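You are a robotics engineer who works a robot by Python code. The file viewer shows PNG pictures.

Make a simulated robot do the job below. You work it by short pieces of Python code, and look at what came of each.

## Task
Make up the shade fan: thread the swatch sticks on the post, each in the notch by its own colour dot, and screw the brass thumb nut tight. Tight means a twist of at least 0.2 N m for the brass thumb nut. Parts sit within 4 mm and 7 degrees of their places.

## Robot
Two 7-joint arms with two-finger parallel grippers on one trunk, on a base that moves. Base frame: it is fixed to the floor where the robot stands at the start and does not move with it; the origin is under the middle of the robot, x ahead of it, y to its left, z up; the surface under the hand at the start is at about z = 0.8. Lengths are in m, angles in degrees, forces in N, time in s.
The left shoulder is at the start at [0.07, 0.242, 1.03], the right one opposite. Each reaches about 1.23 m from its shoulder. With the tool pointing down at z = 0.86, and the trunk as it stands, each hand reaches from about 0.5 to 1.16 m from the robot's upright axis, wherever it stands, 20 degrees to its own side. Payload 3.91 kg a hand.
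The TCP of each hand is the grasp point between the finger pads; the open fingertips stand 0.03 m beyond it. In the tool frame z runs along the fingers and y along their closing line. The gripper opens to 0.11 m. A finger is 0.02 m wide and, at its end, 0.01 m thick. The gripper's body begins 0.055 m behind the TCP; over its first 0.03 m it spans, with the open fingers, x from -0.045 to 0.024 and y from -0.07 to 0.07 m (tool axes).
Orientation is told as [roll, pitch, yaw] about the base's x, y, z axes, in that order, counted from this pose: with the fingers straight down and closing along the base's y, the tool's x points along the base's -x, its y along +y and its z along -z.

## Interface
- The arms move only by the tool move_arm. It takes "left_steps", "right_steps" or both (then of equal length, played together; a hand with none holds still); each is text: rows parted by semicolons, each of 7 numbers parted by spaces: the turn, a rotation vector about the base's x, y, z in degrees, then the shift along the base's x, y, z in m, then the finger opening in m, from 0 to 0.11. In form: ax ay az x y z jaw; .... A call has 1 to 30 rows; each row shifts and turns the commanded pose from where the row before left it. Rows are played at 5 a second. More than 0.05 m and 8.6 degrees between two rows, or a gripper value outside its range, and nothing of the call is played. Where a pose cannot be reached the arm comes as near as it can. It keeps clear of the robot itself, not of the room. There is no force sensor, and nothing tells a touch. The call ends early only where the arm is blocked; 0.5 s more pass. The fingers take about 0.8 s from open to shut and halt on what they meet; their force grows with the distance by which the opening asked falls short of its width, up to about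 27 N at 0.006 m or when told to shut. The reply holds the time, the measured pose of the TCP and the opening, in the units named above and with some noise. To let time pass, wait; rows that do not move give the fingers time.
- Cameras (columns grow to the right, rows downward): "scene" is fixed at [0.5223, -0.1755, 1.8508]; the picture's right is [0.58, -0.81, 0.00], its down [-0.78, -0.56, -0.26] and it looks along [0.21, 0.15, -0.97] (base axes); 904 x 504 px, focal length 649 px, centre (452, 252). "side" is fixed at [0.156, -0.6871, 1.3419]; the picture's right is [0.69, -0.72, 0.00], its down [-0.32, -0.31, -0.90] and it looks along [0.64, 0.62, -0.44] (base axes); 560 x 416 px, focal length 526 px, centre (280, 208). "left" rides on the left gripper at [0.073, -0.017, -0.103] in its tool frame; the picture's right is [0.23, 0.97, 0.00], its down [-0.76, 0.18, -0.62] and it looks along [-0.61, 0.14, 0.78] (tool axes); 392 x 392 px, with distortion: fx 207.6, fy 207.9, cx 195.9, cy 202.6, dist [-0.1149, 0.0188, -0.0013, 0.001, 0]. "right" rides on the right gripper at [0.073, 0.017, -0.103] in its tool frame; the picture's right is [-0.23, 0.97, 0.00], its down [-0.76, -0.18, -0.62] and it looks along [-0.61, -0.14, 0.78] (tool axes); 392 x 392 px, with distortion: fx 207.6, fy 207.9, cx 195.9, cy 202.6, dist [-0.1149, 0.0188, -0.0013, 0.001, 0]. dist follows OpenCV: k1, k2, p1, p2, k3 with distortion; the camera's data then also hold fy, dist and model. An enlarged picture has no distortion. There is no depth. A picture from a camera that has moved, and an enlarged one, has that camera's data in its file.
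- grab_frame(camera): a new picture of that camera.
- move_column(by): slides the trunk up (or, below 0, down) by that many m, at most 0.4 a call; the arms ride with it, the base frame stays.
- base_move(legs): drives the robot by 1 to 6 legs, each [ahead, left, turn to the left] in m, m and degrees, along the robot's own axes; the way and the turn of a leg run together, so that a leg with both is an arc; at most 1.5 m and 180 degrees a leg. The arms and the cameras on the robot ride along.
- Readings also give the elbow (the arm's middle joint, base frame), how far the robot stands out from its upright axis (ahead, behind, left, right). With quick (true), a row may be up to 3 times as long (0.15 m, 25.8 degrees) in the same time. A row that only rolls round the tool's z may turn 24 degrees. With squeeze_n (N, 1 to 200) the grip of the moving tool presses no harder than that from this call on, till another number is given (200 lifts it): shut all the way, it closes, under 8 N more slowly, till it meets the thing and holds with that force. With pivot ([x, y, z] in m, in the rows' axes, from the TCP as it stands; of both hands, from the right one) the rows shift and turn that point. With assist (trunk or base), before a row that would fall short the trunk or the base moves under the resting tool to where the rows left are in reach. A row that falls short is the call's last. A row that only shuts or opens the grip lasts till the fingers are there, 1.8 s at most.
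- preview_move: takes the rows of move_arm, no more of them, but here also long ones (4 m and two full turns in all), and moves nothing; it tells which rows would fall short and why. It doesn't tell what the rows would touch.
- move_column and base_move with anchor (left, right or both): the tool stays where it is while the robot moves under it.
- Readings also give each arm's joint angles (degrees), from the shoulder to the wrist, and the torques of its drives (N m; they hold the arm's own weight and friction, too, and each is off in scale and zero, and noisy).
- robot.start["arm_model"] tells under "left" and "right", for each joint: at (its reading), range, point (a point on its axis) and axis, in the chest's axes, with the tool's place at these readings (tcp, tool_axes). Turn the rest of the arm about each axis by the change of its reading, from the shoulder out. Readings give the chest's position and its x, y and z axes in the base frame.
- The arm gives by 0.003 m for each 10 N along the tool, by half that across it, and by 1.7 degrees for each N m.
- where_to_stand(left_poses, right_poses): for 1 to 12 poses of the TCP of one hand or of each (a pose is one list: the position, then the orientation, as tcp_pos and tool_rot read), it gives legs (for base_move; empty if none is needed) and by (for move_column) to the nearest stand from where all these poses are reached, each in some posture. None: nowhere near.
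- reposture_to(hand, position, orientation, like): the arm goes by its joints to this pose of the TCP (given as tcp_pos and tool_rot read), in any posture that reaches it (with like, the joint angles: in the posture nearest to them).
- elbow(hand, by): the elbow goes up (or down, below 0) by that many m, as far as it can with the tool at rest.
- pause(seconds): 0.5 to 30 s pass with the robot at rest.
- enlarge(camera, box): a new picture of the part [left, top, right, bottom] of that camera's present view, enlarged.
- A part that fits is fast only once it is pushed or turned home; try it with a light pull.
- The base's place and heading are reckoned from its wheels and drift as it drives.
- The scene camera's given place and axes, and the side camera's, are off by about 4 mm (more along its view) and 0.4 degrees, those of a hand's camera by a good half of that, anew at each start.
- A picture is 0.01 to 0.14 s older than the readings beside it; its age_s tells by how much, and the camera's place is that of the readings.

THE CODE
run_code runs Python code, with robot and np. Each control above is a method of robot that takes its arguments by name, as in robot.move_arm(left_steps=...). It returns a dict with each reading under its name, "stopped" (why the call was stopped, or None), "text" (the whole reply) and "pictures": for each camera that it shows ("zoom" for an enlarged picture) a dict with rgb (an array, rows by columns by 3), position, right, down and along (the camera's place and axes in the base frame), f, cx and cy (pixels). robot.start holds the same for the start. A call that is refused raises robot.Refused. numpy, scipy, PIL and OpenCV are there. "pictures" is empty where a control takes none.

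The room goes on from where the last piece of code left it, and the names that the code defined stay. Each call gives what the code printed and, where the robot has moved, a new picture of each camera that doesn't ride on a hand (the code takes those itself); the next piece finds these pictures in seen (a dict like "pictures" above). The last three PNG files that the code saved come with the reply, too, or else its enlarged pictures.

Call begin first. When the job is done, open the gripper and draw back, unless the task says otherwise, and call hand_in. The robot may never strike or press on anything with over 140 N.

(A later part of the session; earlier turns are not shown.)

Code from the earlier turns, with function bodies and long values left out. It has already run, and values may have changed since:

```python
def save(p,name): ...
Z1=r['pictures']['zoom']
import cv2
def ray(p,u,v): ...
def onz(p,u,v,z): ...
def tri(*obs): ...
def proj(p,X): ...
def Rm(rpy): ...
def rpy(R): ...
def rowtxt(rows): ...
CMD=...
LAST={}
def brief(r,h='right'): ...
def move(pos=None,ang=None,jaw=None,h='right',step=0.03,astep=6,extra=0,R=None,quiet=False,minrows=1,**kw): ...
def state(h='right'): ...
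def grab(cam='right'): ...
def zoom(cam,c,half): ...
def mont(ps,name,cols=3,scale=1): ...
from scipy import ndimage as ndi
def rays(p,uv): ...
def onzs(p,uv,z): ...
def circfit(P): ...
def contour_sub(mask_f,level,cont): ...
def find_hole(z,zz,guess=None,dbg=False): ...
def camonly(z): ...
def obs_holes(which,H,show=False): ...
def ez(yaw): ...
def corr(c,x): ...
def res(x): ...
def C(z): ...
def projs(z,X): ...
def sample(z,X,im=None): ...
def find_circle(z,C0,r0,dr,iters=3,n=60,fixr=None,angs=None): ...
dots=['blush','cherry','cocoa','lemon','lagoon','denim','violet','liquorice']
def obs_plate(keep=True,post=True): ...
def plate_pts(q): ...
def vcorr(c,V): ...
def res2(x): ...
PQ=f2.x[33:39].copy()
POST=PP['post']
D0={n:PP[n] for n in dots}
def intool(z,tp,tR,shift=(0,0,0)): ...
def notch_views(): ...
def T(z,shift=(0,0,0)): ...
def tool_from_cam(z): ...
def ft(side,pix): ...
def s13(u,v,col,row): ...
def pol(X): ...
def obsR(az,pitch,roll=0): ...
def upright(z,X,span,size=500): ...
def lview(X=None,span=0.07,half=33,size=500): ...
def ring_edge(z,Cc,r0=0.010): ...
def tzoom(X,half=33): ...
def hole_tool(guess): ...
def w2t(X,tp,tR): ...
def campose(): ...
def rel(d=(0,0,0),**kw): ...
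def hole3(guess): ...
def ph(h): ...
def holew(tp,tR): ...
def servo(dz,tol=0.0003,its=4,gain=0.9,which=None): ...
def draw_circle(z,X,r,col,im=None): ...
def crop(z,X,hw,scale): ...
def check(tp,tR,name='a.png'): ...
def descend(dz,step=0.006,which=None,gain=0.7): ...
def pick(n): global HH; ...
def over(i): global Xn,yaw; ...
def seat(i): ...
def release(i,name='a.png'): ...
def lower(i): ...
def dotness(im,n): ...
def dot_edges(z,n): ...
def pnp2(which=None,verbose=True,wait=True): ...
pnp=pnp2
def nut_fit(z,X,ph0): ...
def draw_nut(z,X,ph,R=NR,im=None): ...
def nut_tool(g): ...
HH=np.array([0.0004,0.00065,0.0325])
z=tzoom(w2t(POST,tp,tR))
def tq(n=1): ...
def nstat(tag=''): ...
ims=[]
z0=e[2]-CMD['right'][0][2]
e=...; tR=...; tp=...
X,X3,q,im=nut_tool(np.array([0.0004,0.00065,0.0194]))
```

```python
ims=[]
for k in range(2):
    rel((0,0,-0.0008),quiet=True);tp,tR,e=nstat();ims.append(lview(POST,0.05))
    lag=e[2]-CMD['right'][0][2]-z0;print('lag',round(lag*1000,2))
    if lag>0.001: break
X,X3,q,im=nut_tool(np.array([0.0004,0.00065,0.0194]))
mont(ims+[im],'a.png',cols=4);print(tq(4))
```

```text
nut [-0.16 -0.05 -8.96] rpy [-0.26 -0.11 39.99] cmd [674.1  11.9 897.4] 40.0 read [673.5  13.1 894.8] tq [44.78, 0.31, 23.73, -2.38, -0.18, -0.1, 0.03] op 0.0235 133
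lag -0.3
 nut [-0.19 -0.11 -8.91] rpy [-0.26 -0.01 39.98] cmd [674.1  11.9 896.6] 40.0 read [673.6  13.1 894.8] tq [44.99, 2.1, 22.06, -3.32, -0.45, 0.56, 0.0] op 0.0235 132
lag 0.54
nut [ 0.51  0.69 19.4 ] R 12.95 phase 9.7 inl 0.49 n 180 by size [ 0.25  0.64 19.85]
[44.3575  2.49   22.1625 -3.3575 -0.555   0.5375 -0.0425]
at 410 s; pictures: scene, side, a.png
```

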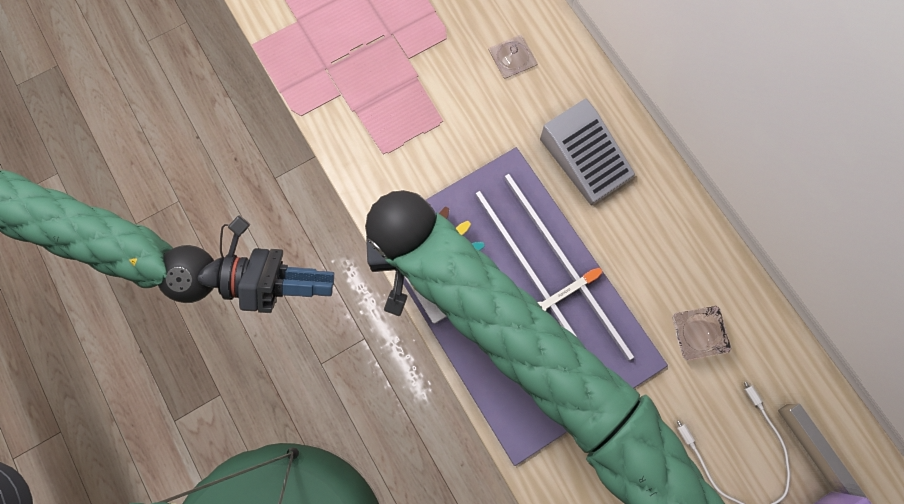

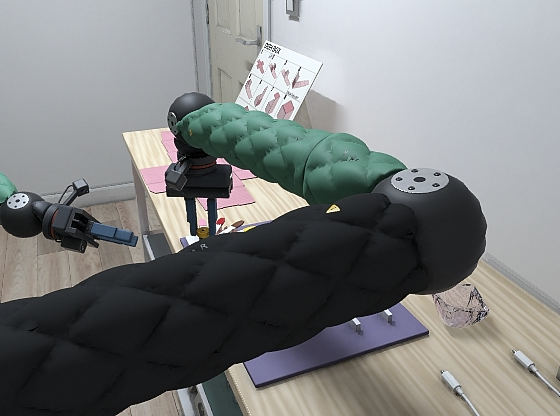

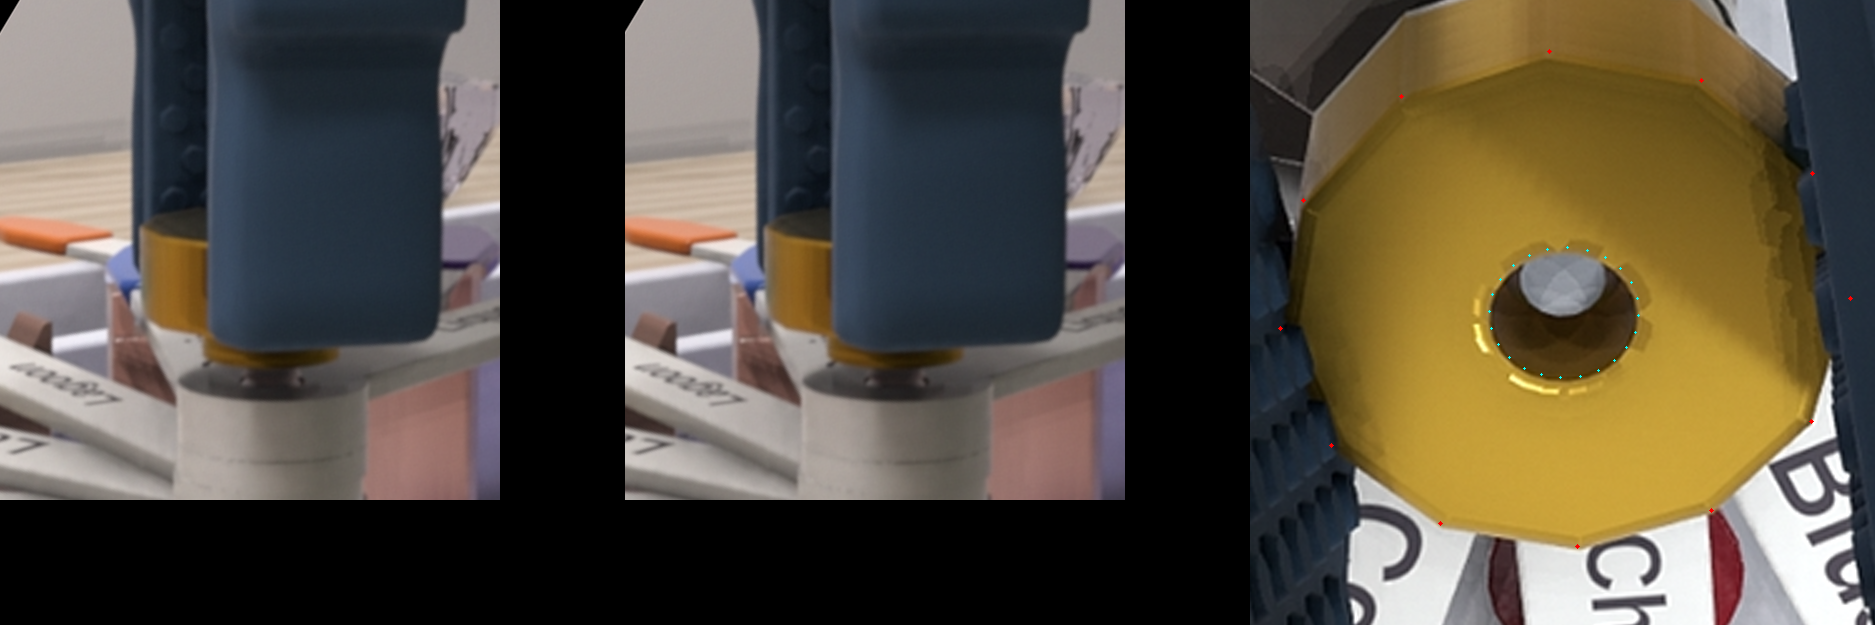

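```python
yaw=40.0
AX=CMD['right'][0]+CMD['right'][1]@HH+[0.0007,0,0]     # commanded place of the nut's underside
NTOP=np.array([0.0004,0.00065,0.0194])
def turn(d,feed=0.0012,astep=6):
    global yaw,AX
    yaw+=d;AX=AX+[0,0,feed*d/360]
    R=Rm((0,0,yaw));return move(AX-R@HH,R=R,astep=astep,quiet=True)
def nphase():
    z=tzoom(NTOP);q,fr,n_=nut_fit(z,NTOP,12);return round(np.degrees(q[3])%30,1),np.round(q[:2]*1000,2),round(fr,2)
ims=[]
for k in range(4):
    turn(-30);tp,tR,e=nstat('yaw %d'%yaw);print('    ',nphase(),'t7',tq(2)[6]);ims.append(lview(POST-[0,0,0.006],0.05))
mont(ims,'a.png',cols=4)
```

```text
yaw 10 nut [-0.19  0.13 -8.74] rpy [-0.14  0.12 10.11] cmd [674.6  11.6 896.5] 10.0 read [673.7  13.2 894.7] tq [45.09, 2.56, 21.98, -3.13, -0.66, 0.54, 0.1] op 0.0235 141
     (np.float64(9.1), array([0.45, 0.68]), 0.51) t7 -0.06
yaw -20 nut [-0.2   0.09 -8.93] rpy [ -0.15   0.23 -19.8 ] cmd [674.3  11.4 896.4] -20.0 read [673.7  13.2 894.6] tq [44.51, 3.76, 21.0, -2.66, 0.0, 1.6, -0.07] op 0.0235 148
     (np.float64(8.9), array([0.46, 0.7 ]), 0.54) t7 -0.01
yaw -50 nut [-0.12  0.34 -8.99] rpy [ -0.17   0.28 -50.12] cmd [673.9  11.4 896.3] -50.0 read [673.7  13.1 894.4] tq [43.23, 0.94, 20.65, -0.82, 0.39, 0.97, 0.02] op 0.0235 112
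     (np.float64(8.5), array([0.38, 0.68]), 0.5) t7 0.009999999999999995
yaw -80 nut [ 0.12  0.18 -9.71] rpy [  0.08   0.44 -80.24] cmd [673.5  11.6 896.2] -80.0 read [673.6  13.  894.3] tq [42.93, 2.91, 20.72, -0.72, 0.59, 1.45, 0.01] op 0.0235 147
     (np.float64(8.5), array([0.36, 0.7 ]), 0.47) t7 0.01
at 421 s; pictures: scene, side, a.png
```

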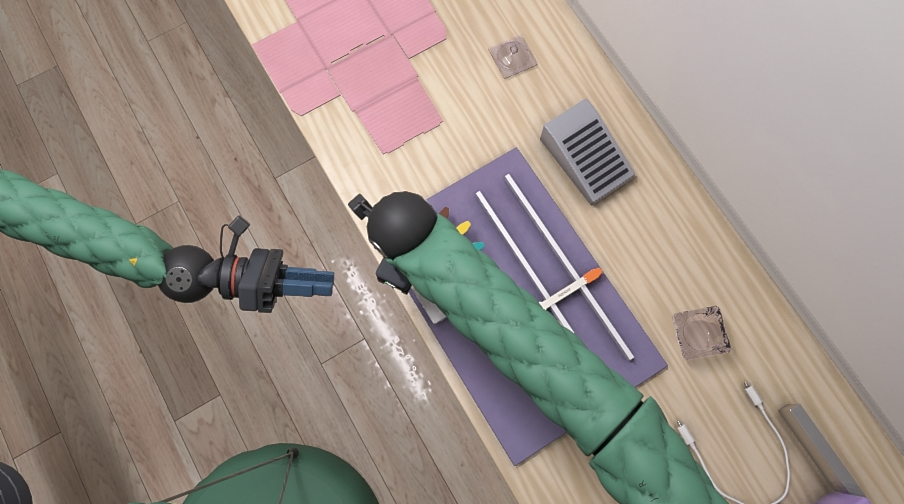

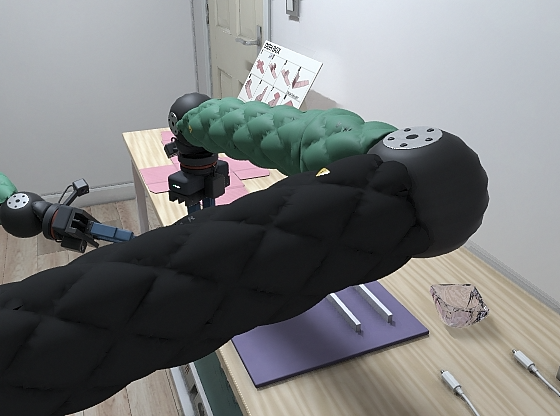

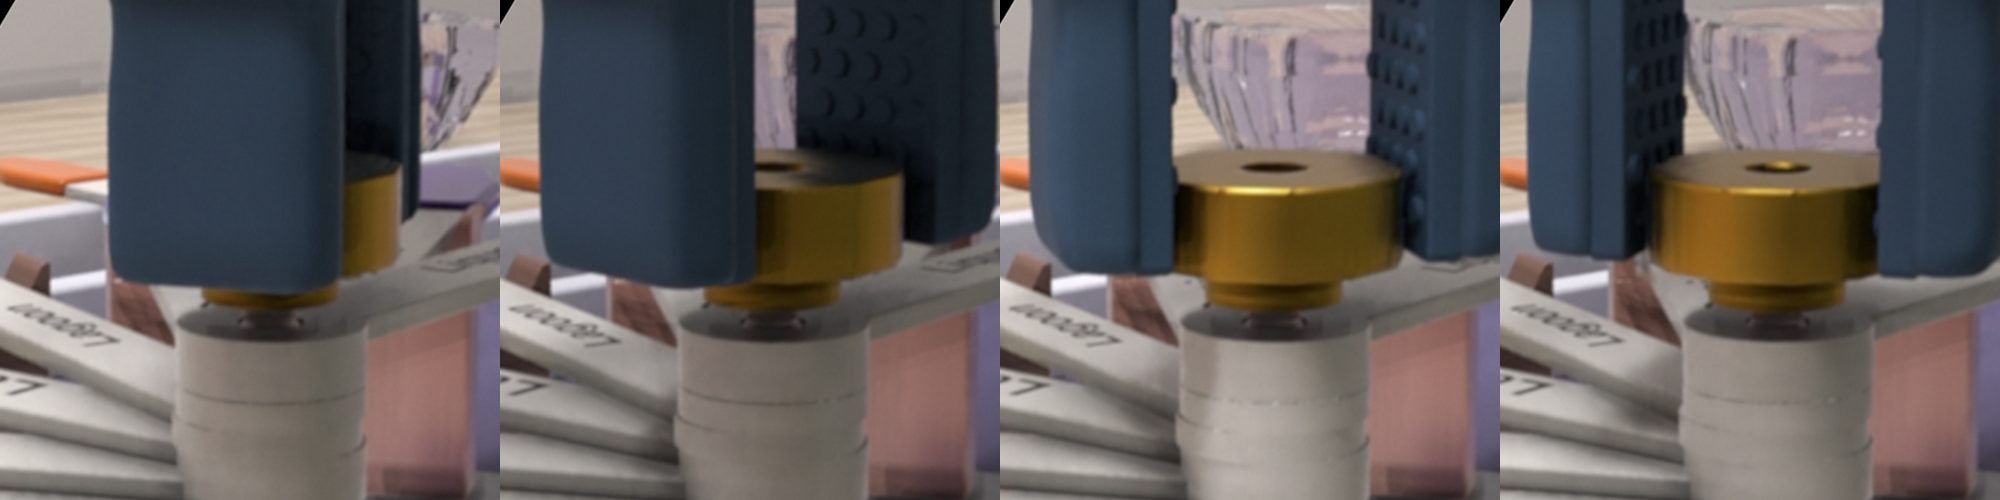

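```python
AX=AX+[-0.001,0.0004,0]
def gapview(): return lview(POST-[0,0,0.008],0.03,half=33,size=500)
G=[gapview()]
for k in range(4):
    turn(-30);tp,tR,e=nstat('yaw %d'%yaw);print('    ',nphase(),'t7',tq(2)[6]);G.append(gapview())
print(LAST['r']['right_joint angles'])
mont(G,'a.png',cols=3)
```

```text
yaw -110 nut [ 0.13  0.16 -9.68] rpy [   0.14   -0.04 -110.02] cmd [672.4  12.4 896.1] -110.0 read [673.4  13.  894.3] tq [45.31, -0.44, 23.4, -0.23, 1.24, 0.78, 0.01] op 0.0235 154
     (np.float64(8.3), array([0.39, 0.69]), 0.44) t7 -0.04
yaw -140 nut [ 0.2  -0.01 -9.82] rpy [   0.05    0.16 -140.23] cmd [672.4  12.8 896. ] -140.0 read [672.1  13.5 895.2] tq [44.95, 0.28, 22.65, -1.39, 0.66, 0.4, 0.04] op 0.0235 181
     (np.float64(8.2), array([0.4 , 0.66]), 0.43) t7 0.019999999999999997
yaw -170 nut [ 0.25 -0.05 -9.69] rpy [   0.19    0.13 -170.13] cmd [672.6  13.1 895.9] -170.0 read [672.6  13.8 894.4] tq [44.14, -1.41, 23.12, -3.64, 0.21, -0.22, 0.12] op 0.0235 150
     (np.float64(8.0), array([0.5 , 0.68]), 0.46) t7 -0.06
yaw -200 nut [ 0.2  -0.01 -9.88] rpy [  0.02  -0.04 159.96] cmd [673.   13.3 895.8] 160.0 read [672.5  14.  894.4] tq [44.45, -0.46, 22.69, -4.55, -0.34, 0.09, 0.05] op 0.0235 121
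     (np.float64(8.0), array([0.51, 0.69]), 0.47) t7 0.0050000000000000044
[112.1, 27.4, -108.4, 111.4, -74.6, 75.7, 99.2]
at 433 s; pictures: scene, side, a.png
```

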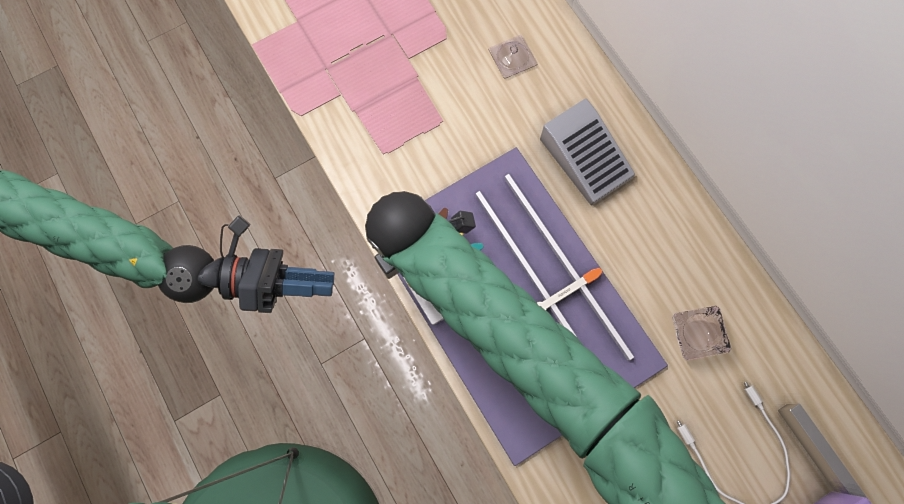

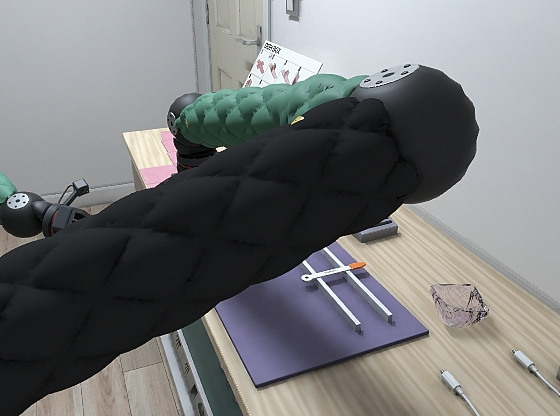

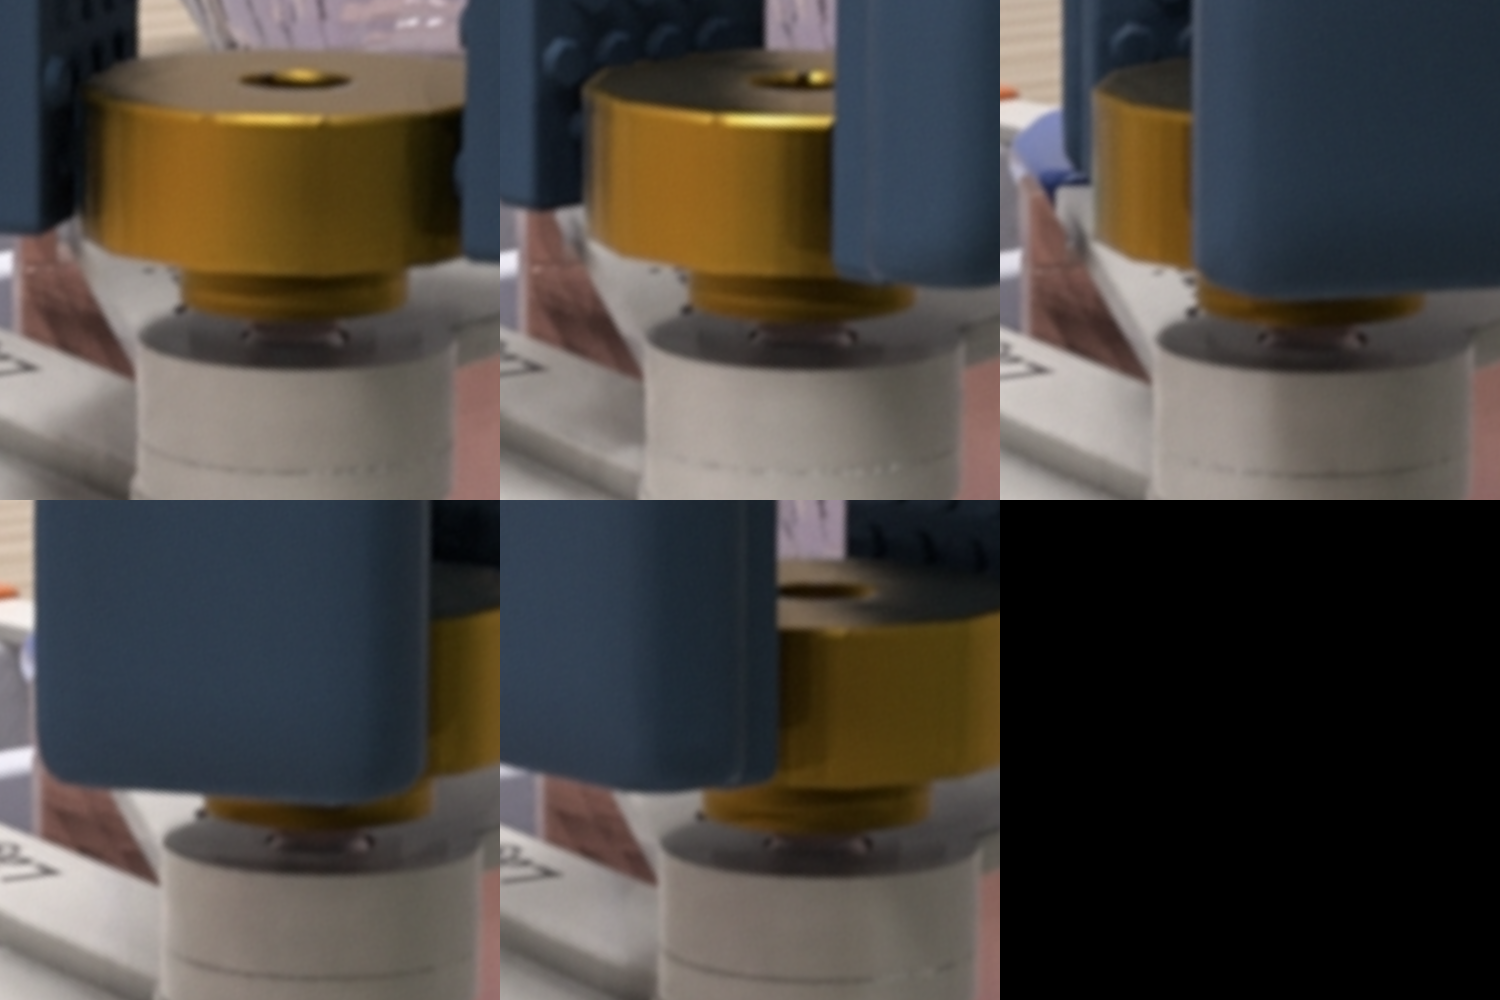

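```python
def rewind(to):
    global yaw
    move(jaw=0.038,extra=3,quiet=True)
    while yaw<to-1e-6:
        d=min(120,to-yaw);turn(d,feed=0,astep=8)
    tp,tR,e=nstat('open, yaw %d'%yaw)
    return tp,tR,e
tp,tR,e=rewind(42)
X,X3,q,im=nut_tool(NTOP)
print(LAST['r']['right_joint angles'])
mont([im,gapview(),lview(POST+[0.03,0,-0.015],0.17,75)],'a.png')
```

```text
open, yaw 42 nut [ 1.64 -1.47 -9.5 ] rpy [-0.52  0.21 41.99] cmd [673.8  12.3 895.8] 42.0 read [672.6  11.6 893.9] tq [43.77, 1.08, 22.33, -2.0, -0.06, 0.38, -0.03] op 0.0385 95
nut [ 1.08  3.07 19.4 ] R 12.92 phase 9.4 inl 0.69 n 180 by size [ 0.64  3.   20.16]
[99.7, 29.5, -94.0, 111.3, -82.4, 87.8, -140.5]
at 443 s; pictures: scene, side, a.png
```

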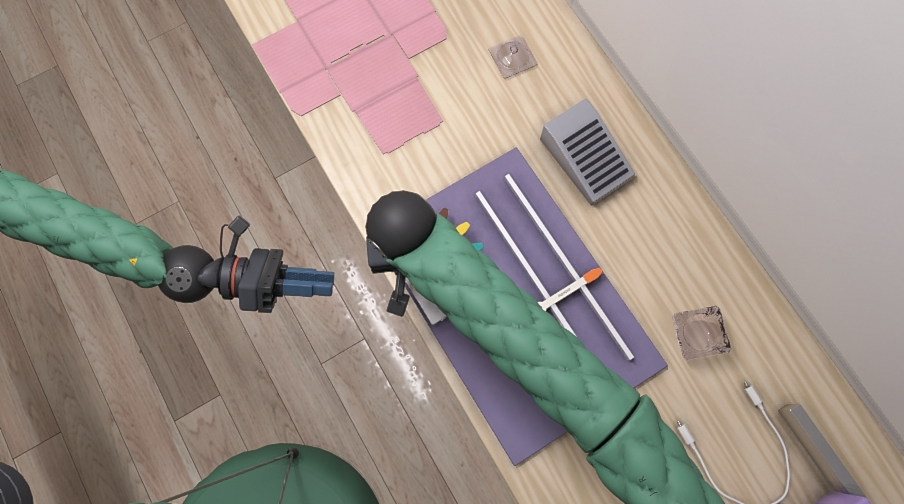

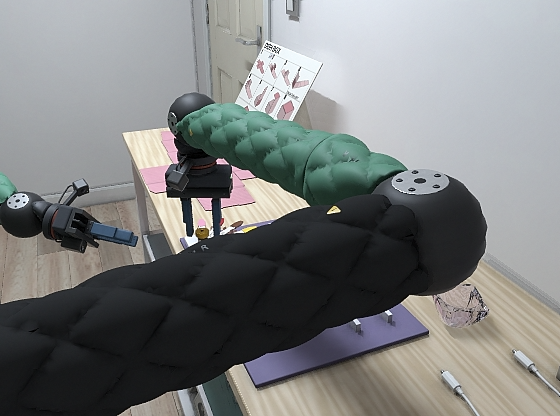

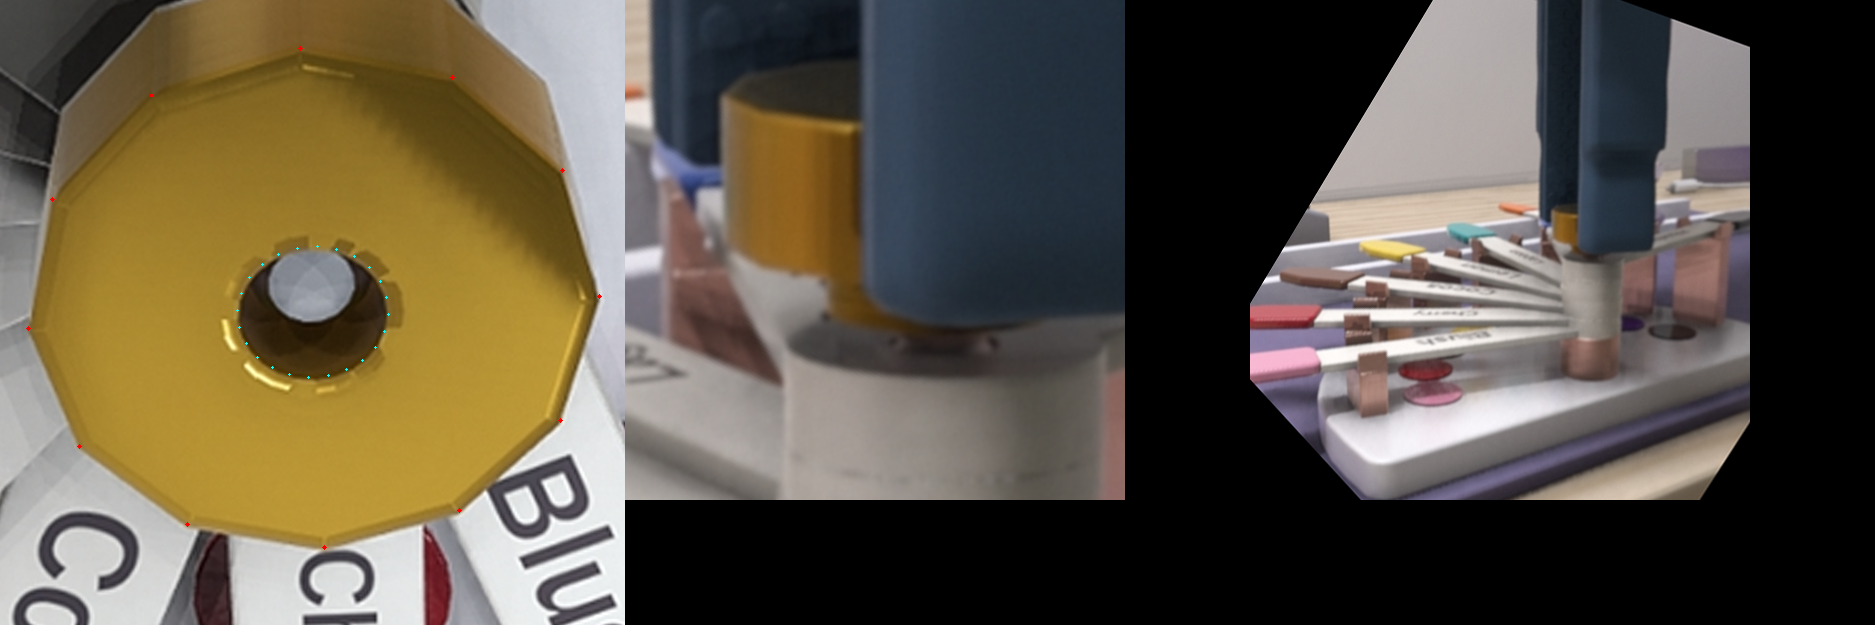

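```python
def stand_check(name='b.png'):
    zz=robot.enlarge(camera='scene',box=[365,205,495,335])['pictures']['zoom']
    a_=np.asarray(Z1['rgb']).astype(np.uint8);b_=np.asarray(zz['rgb']).astype(np.uint8)
    mont([a_[330:504,380:600],b_[330:504,380:600],cv2.absdiff(a_,b_)[330:504,380:600]],name,scale=2.5);return zz
stand_check()
for k in range(3):
    d=-e*0.7;d[2]=0;AX=AX+d;turn(0);tp,tR,e=nstat()
    if np.hypot(*e[:2])<0.0005: break
print(AX,nphase())
```

```text
nut [-0.17 -0.05 -9.68] rpy [-0.48  0.26 41.83] cmd [672.7  13.4 895.8] 42.0 read [670.8  14.1 894.7] tq [43.59, 1.91, 23.23, -2.06, 0.06, 0.43, -0.04] op 0.0385 85
[0.672  0.0136 0.8638] (np.float64(9.4), array([0.4 , 0.88]), 0.65)
at 444 s; pictures: scene, side, b.png
```

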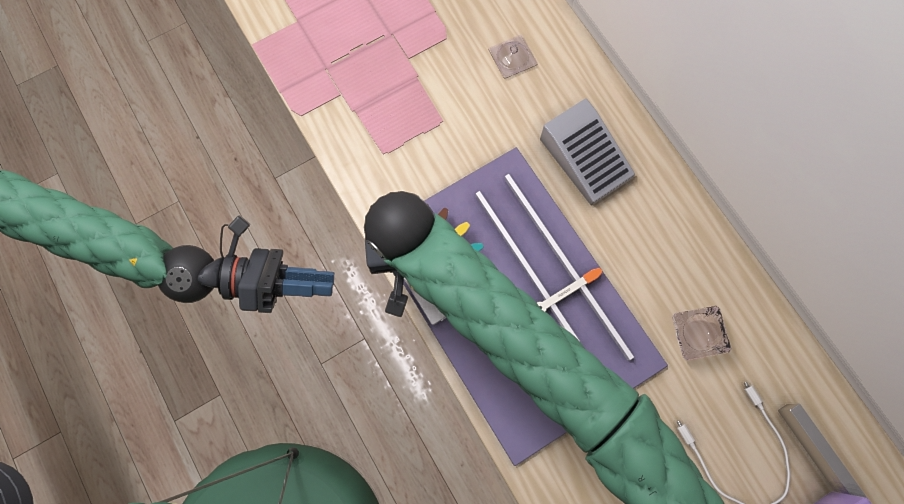

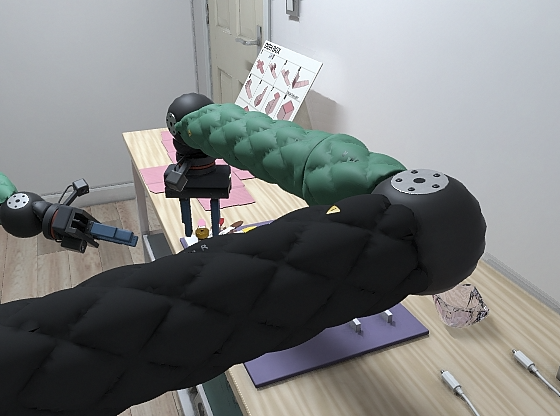

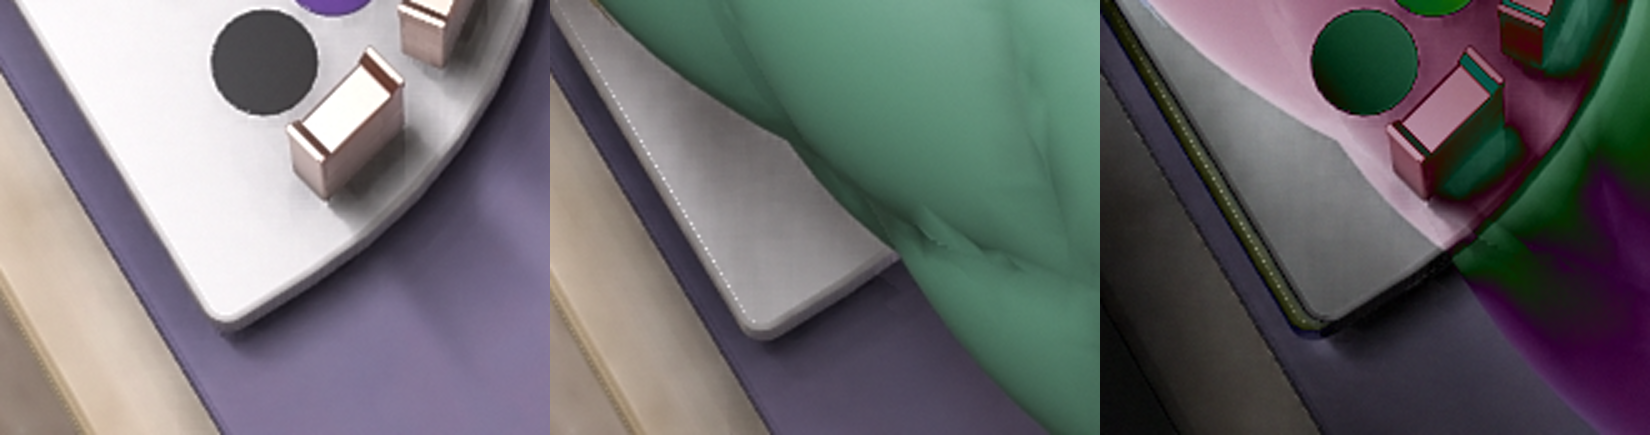

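```python
def replate():
    global POST,D0,PQ
    state();p=C(grab());t0,_=tool_from_cam(p);t1,R1,nn=pnp2(wait=False);s=(t0-t1);s[2]=0
    POST=POST+s;D0={n:D0[n]+s for n in dots};print('plate model moved by',s*1000,POST)
POST_ORIG=POST.copy();replate()
move(jaw=0.030,extra=1,quiet=True);move(jaw=0.0,extra=2,squeeze_n=20,quiet=True);tp,tR,e=nstat('shut');print(nphase())
G=[]
for k in range(4):
    turn(-60,feed=0.001);tp,tR,e=nstat('yaw %d'%yaw);t7=tq(2)[6];print('    ',nphase(),'t7',t7);G.append(gapview())
    if abs(t7)>0.17: break
mont(G,'a.png',cols=4)
```

```text
pnp2 {'blush': 17, 'cherry': 24, 'violet': 13, 'liquorice': 36} inl 83 shift [ 2.14 -0.56  0.7 ] rms 0.096
plate model moved by [-2.1277  0.5416  0.    ] [0.6714 0.0142 0.8722]
shut nut [-0.16 -0.03 -9.56] rpy [ 0.01  0.11 42.01] cmd [672.7  13.4 895.8] 42.0 read [670.7  14.  895. ] tq [44.46, 2.76, 20.92, -3.03, -0.57, 0.8, -0.09] op 0.0248 138
(np.float64(9.3), array([0.46, 0.66]), 0.61)
yaw -18 nut [-1.56  0.74 -9.67] rpy [ -0.18   0.05 -17.98] cmd [672.1  12.8 895.6] -18.0 read [669.1  14.5 894.1] tq [45.22, 2.75, 22.5, -2.23, 0.14, 1.16, -0.13] op 0.0245 147
     (np.float64(29.6), array([-1.08,  0.67]), 0.57) t7 -0.025
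yaw -78 nut [ -0.03   1.   -10.53] rpy [  0.08   0.15 -78.15] cmd [671.4  13.  895.5] -78.0 read [669.4  14.2 894. ] tq [44.55, 1.64, 22.69, -2.01, 0.39, 1.16, 0.02] op 0.0236 141
     (np.float64(23.2), array([-0.5 ,  0.69]), 0.49) t7 0.05
yaw -138 nut [  0.66   0.33 -10.61] rpy [   0.33    0.04 -138.58] cmd [671.2  13.8 895.3] -138.0 read [669.4  14.1 893.9] tq [42.13, -2.55, 21.9, -1.17, 0.97, -0.08, 0.03] op 0.0236 167
     (np.float64(22.8), array([-0.4 ,  0.71]), 0.43) t7 -0.004999999999999999
yaw -198 nut [  1.06  -0.48 -10.34] rpy [  0.24   0.12 161.99] cmd [671.8  14.3 895.1] 162.0 read [669.1  13.4 894.5] tq [44.76, -1.2, 23.46, -3.55, 0.22, -0.11, 0.08] op 0.0236 156
     (np.float64(22.6), array([-0.48,  0.67]), 0.47) t7 -0.009999999999999998
at 463 s; pictures: scene, side, a.png
```

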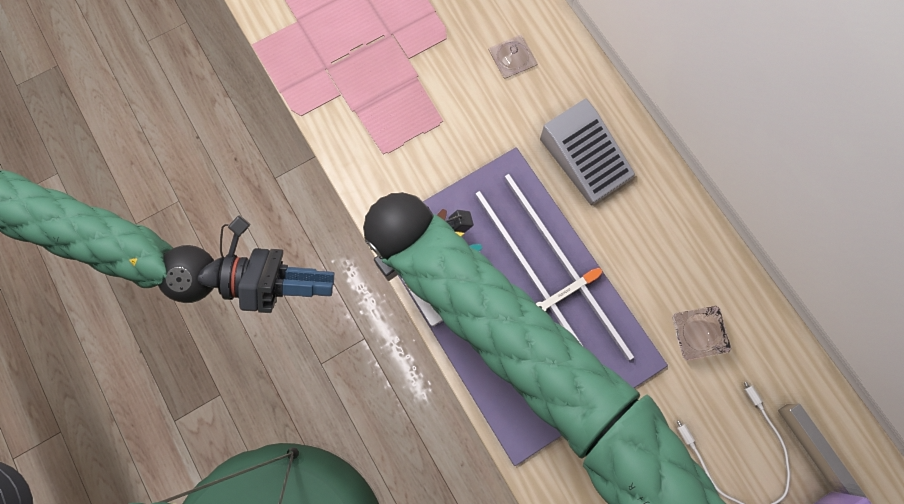

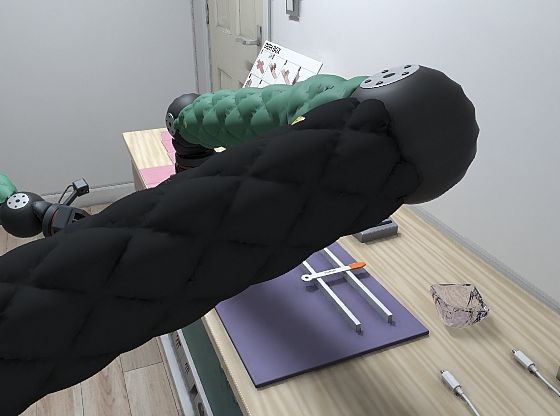

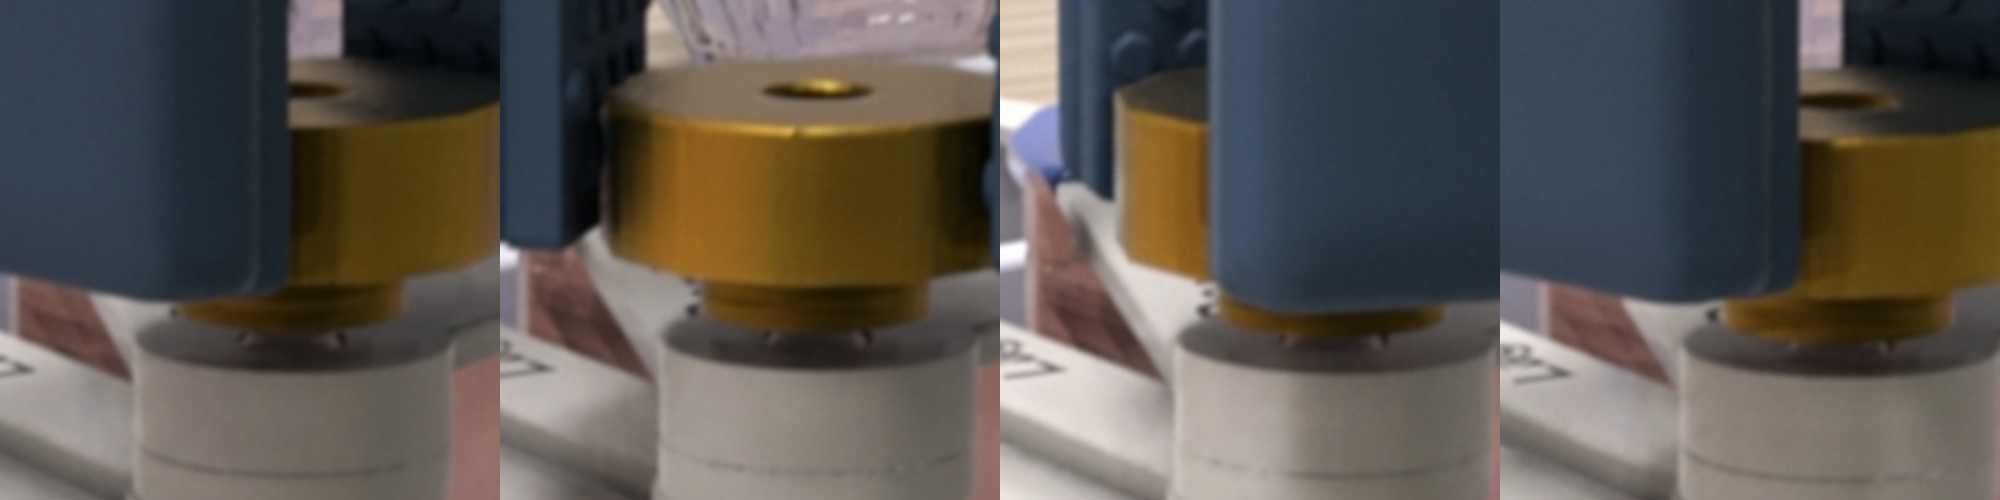

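```python
def stand_shift():
    zz=robot.enlarge(camera='scene',box=[365,205,495,335])['pictures']['zoom']
    out=[]
    for z_ in (Z1,zz):
        im=np.asarray(z_['rgb']).astype(np.float32);pur=(im[...,2]-im[...,1])/(im.sum(2)/3+10)
        def edge(p0,p1,ts):
            pts=[];p0=np.array(p0,float);p1=np.array(p1,float);t=(p1-p0)/np.linalg.norm(p1-p0);nrm=np.array([t[1],-t[0]])
            for s in ts:
                c=p0+(p1-p0)*s;rr=np.linspace(-16,12,113);P=c+rr[:,None]*nrm
                pr=ndi.map_coordinates(im[...,1],[P[:,1],P[:,0]],order=1);pu=ndi.map_coordinates(pur,[P[:,1],P[:,0]],order=1)
                ok=np.where(pu>0.18)[0]
                if len(ok)<3: pts.append(np.nan);continue
                i=ok[-1];pts.append(rr[i])
            return np.array(pts)
        out.append((edge((264,127),(466,456),[0.03,0.08,0.5,0.7,0.8,0.9,0.96]),edge((478,461),(520,437),[0.2,0.4,0.6])))
    mmpx=1000*1.01/Z1['f']
    print('straight edge (mm, + is away from the robot)',np.round((out[1][0]-out[0][0])*mmpx,1),' end edge (+ is to the left)',np.round((out[1][1]-out[0][1])*mmpx,1))
    mont([Z1['rgb'][:,200:700],zz['rgb'][:,200:700]],'b.png')
stand_shift();replate()
```

```text
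straight edge (mm, + is away from the robot) [nan nan nan nan nan nan nan]  end edge (+ is to the left) [-1.3 -1.3  nan]
pnp2 {'blush': 8, 'cherry': 12, 'cocoa': 25, 'lemon': 24, 'lagoon': 20, 'denim': 32, 'violet': 52, 'liquorice': 44} inl 151 shift [ 2.23 -0.11 -0.81] rms 0.043
plate model moved by [-2.3494  0.0621  0.    ] [0.6691 0.0142 0.8722]
at 463 s; pictures: scene, side, b.png
```

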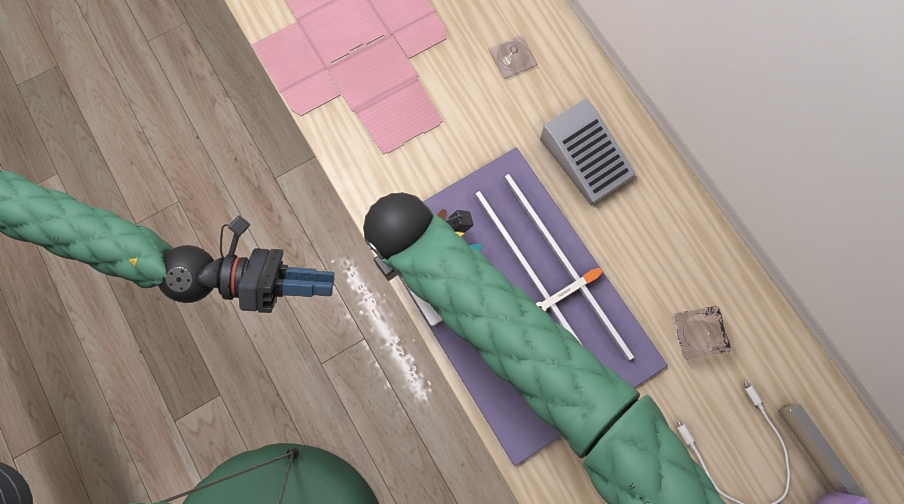

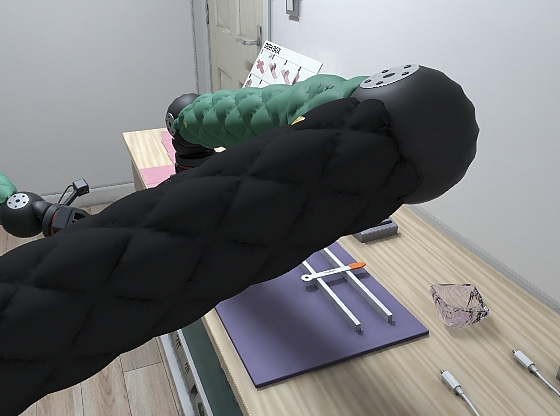

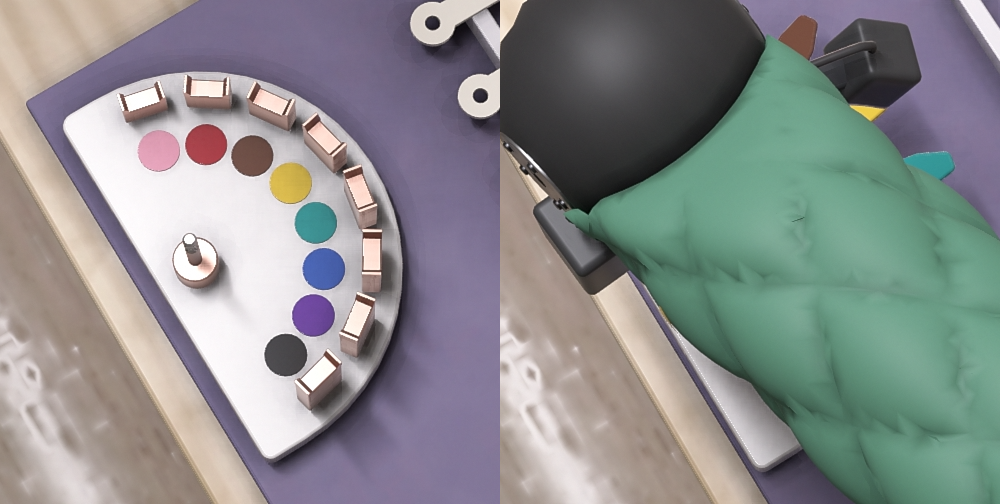

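```python
AX=AX+[-0.0015,0,0]
tp,tR,e=rewind(-108)
for k in range(3):
    if np.hypot(*e[:2])<0.0006: break
    d=-e*0.7;d[2]=0;AX=AX+d;turn(0);tp,tR,e=nstat()
print(AX,nphase())
move(jaw=0.030,extra=1,quiet=True);move(jaw=0.0,extra=2,squeeze_n=20,quiet=True);tp,tR,e=nstat('shut');print(nphase())
for k in range(6):
    left=POST_ORIG-POST
    if np.linalg.norm(left)<0.0008: break
    AX=AX+left*min(1,0.0015/np.linalg.norm(left));turn(0);replate();print(LAST['r']['right_joint torques'],LAST['r']['right_tool_rot'])
move(jaw=0.038,extra=3,quiet=True);replate();tp,tR,e=nstat('open');stand_shift()
```

```text
open, yaw -108 nut [-0.2  -0.82 -9.81] rpy [  -0.01   -0.29 -107.97] cmd [669.7  13.4 895.1] -108.0 read [669.4  14.1 894.5] tq [44.31, 0.74, 22.16, -2.92, -0.01, 0.3, 0.1] op 0.0386 140
 nut [-0.16 -0.83 -9.78] rpy [  -0.01   -0.29 -107.99] cmd [669.9  14.  895.1] -108.0 read [669.4  14.1 894.5] tq [43.34, 0.33, 22.4, -3.35, -0.07, 0.35, -0.02] op 0.0386 146
 nut [ 0.03 -0.01 -8.99] rpy [   0.06   -0.22 -108.03] cmd [670.   14.5 895.1] -108.0 read [668.8  14.5 895.9] tq [43.83, 0.49, 21.43, -3.01, -0.01, 0.38, 0.07] op 0.0386 61
[0.6707 0.0147 0.8631] (np.float64(22.7), array([1.27, 0.65]), 0.77)
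shut nut [ 0.3   0.56 -9.42] rpy [   0.17    0.03 -108.11] cmd [670.   14.5 895.1] -108.0 read [668.5  15.4 896.3] tq [42.8, 1.66, 20.73, -1.51, 0.36, 0.76, -0.03] op 0.0236 169
(np.float64(22.4), array([0.62, 0.77]), 0.47)
pnp2 {'blush': 26, 'cherry': 31, 'cocoa': 42, 'lemon': 39, 'lagoon': 25, 'denim': 23} inl 162 shift [ 0.6  -0.58 -0.15] rms 0.054
plate model moved by [-0.5952  0.591   0.    ] [0.6685 0.0148 0.8722]
[43.18, 2.12, 20.9, -4.74, -0.37, 0.55, -0.11] [0.2, 0.0, -108.0]
pnp2 {'blush': 31, 'cherry': 29, 'cocoa': 49, 'lemon': 37, 'lagoon': 23, 'denim': 21, 'liquorice': 7} inl 170 shift [-0.48 -0.25 -0.39] rms 0.063
plate model moved by [0.5677 0.2185 0.    ] [0.6691 0.0151 0.8722]
[43.61, 1.27, 21.71, -6.65, -1.08, 0.12, -0.06] [-0.1, -0.2, -108.0]
pnp2 {'blush': 35, 'cherry': 29, 'cocoa': 46, 'lemon': 35, 'lagoon': 21, 'denim': 22, 'liquorice': 5} inl 169 shift [-1.48 -0.47  0.85] rms 0.100
plate model moved by [1.3178 0.6389 0.    ] [0.6704 0.0157 0.8722]
[43.5, 4.06, 21.08, -6.95, -1.44, 0.88, -0.02] [-0.4, -0.1, -107.9]
pnp2 {'blush': 28, 'cherry': 33, 'cocoa': 50, 'lemon': 40, 'lagoon': 29, 'denim': 26} inl 172 shift [0.57 0.39 0.09] rms 0.113
plate model moved by [-0.8464 -0.2536  0.    ] [0.6695 0.0154 0.8722]
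[44.34, 4.24, 20.75, -7.4, -1.68, 0.83, -0.06] [-0.4, -0.2, -107.8]
pnp2 {'blush': 33, 'cherry': 30, 'cocoa': 50, 'lemon': 37, 'lagoon': 25, 'denim': 23, 'liquorice': 5} inl 166 shift [-0.35  0.13  0.11] rms 0.115
plate model moved by [ 0.1288 -0.0083  0.    ] [0.6697 0.0154 0.8722]
[43.33, 4.89, 20.32, -7.81, -1.96, 0.92, -0.09] [-0.4, -0.1, -107.8]
pnp2 {'blush': 5, 'cherry': 19, 'cocoa': 15, 'lemon': 6, 'liquorice': 9} inl 12 shift [ 0.4  -1.2   0.21] rms 0.113
plate model moved by [-0.4227  1.2474  0.    ] [0.6692 0.0167 0.8722]
[44.34, 4.67, 20.58, -5.99, -1.39, 0.95, -0.02] [-0.2, -0.1, -107.9]
pnp2 {'cherry': 14, 'cocoa': 26, 'lemon': 22, 'lagoon': 16} inl 30 shift [-1.55  0.34  0.05] rms 0.146
plate model moved by [ 1.6253 -0.3525  0.    ] [0.6709 0.0163 0.8722]
open nut [ 3.12 -3.97 -8.56] rpy [  -0.36   -0.23 -107.94] cmd [678.3  11.5 895.1] -108.0 read [677.2  13.3 894.4] tq [44.52, 1.35, 22.37, -2.53, 0.05, 0.41, -0.08] op 0.0373 34
straight edge (mm, + is away from the robot) [ nan  nan  0.1  0.2  0.  -0.3  0. ]  end edge (+ is to the left) [-0.8 -0.8 -0.8]
at 480 s; pictures: scene, side, b.png
```

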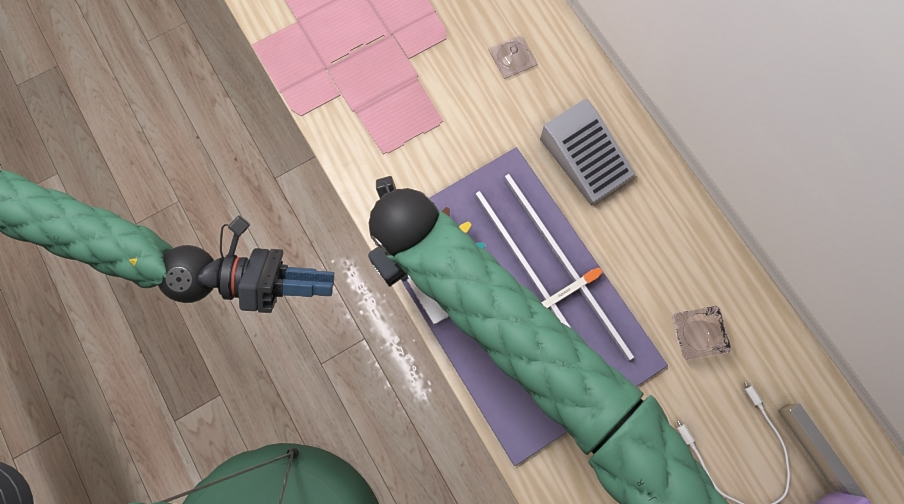

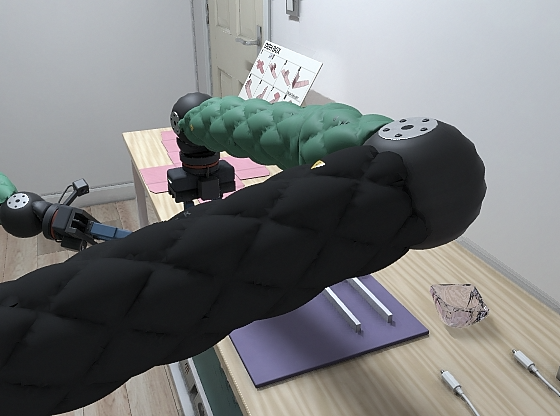

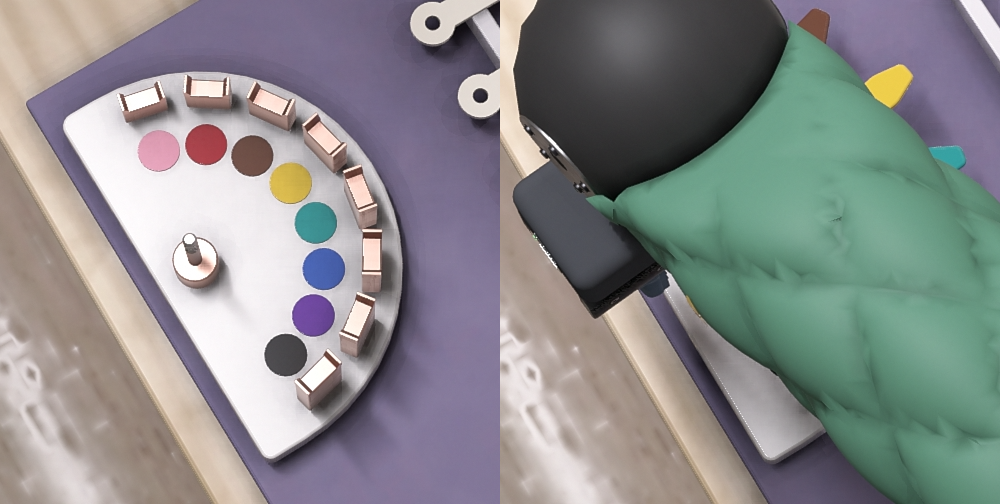

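```python
PP=plate_pts(PQ);s=np.array([-0.0003,-0.0007,0]);POST=PP['post']+s;D0={n:PP[n]+s for n in dots}
AX=np.array([0.6745,0.0125,AX[2]]);turn(0)
replate();tp,tR,e=nstat('open');print(nphase())
rel((0,0,0.05),step=0.01);move(ang=(0,0,-23),jaw=0.11);rel(0.04*ez(-23));state()
pnp2();p=C(grab())
mont([C(zoom('right',proj(p,POST+0.04*ez(-23)-[0,0,0.03]),130)),lview(POST+[0.03,0,-0.015],0.17,75),gapview()],'a.png',scale=1.2)
```

```text
pnp2 {'blush': 35, 'cherry': 33, 'cocoa': 47, 'lemon': 34, 'lagoon': 22, 'denim': 10, 'liquorice': 8} inl 165 shift [-1.36  0.02  0.48] rms 0.092
plate model moved by [1.2939 0.0746 0.    ] [0.6746 0.013  0.8722]
open nut [-2.08  0.37 -9.38] rpy [  -0.42   -0.17 -107.85] cmd [673.8  12.3 895.1] -108.0 read [672.3  12.1 895. ] tq [43.55, 0.8, 21.83, -3.21, 0.01, 0.42, 0.05] op 0.0373 162
(np.float64(22.8), array([1.47, 2.66]), 0.76)
t 483.7 stop None pos [0.6733 0.014  0.9431] rot [-0.5, -0.2, -107.9] open 0.0373 q [109.0, 28.8, -99.6, 110.3, -74.5, 84.0, 7.2] | cmd [0.6738 0.0123 0.9451] [   0.    0. -108.]
t 487.1 stop None pos [0.6716 0.0123 0.9443] rot [-0.4, -0.1, -23.1] open 0.1098 q [104.3, 29.3, -93.7, 110.5, -77.6, 89.1, -76.4] | cmd [0.6738 0.0123 0.9451] [  0.   0. -23.]
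t 488.5 stop None pos [ 0.7071 -0.0034  0.9441] rot [-0.1, -0.1, -23.1] open 0.1098 q [103.5, 30.0, -93.6, 106.7, -78.5, 89.5, -80.8] | cmd [ 0.7106 -0.0033  0.9451] [  0.   0. -23.]
pnp2 {'blush': 31, 'cherry': 30, 'cocoa': 33, 'lemon': 31, 'lagoon': 32, 'denim': 26, 'violet': 30, 'liquorice': 57} inl 203 shift [ 0.34 -0.09  0.41] rms 0.077
at 490 s; pictures: scene, side, a.png
```

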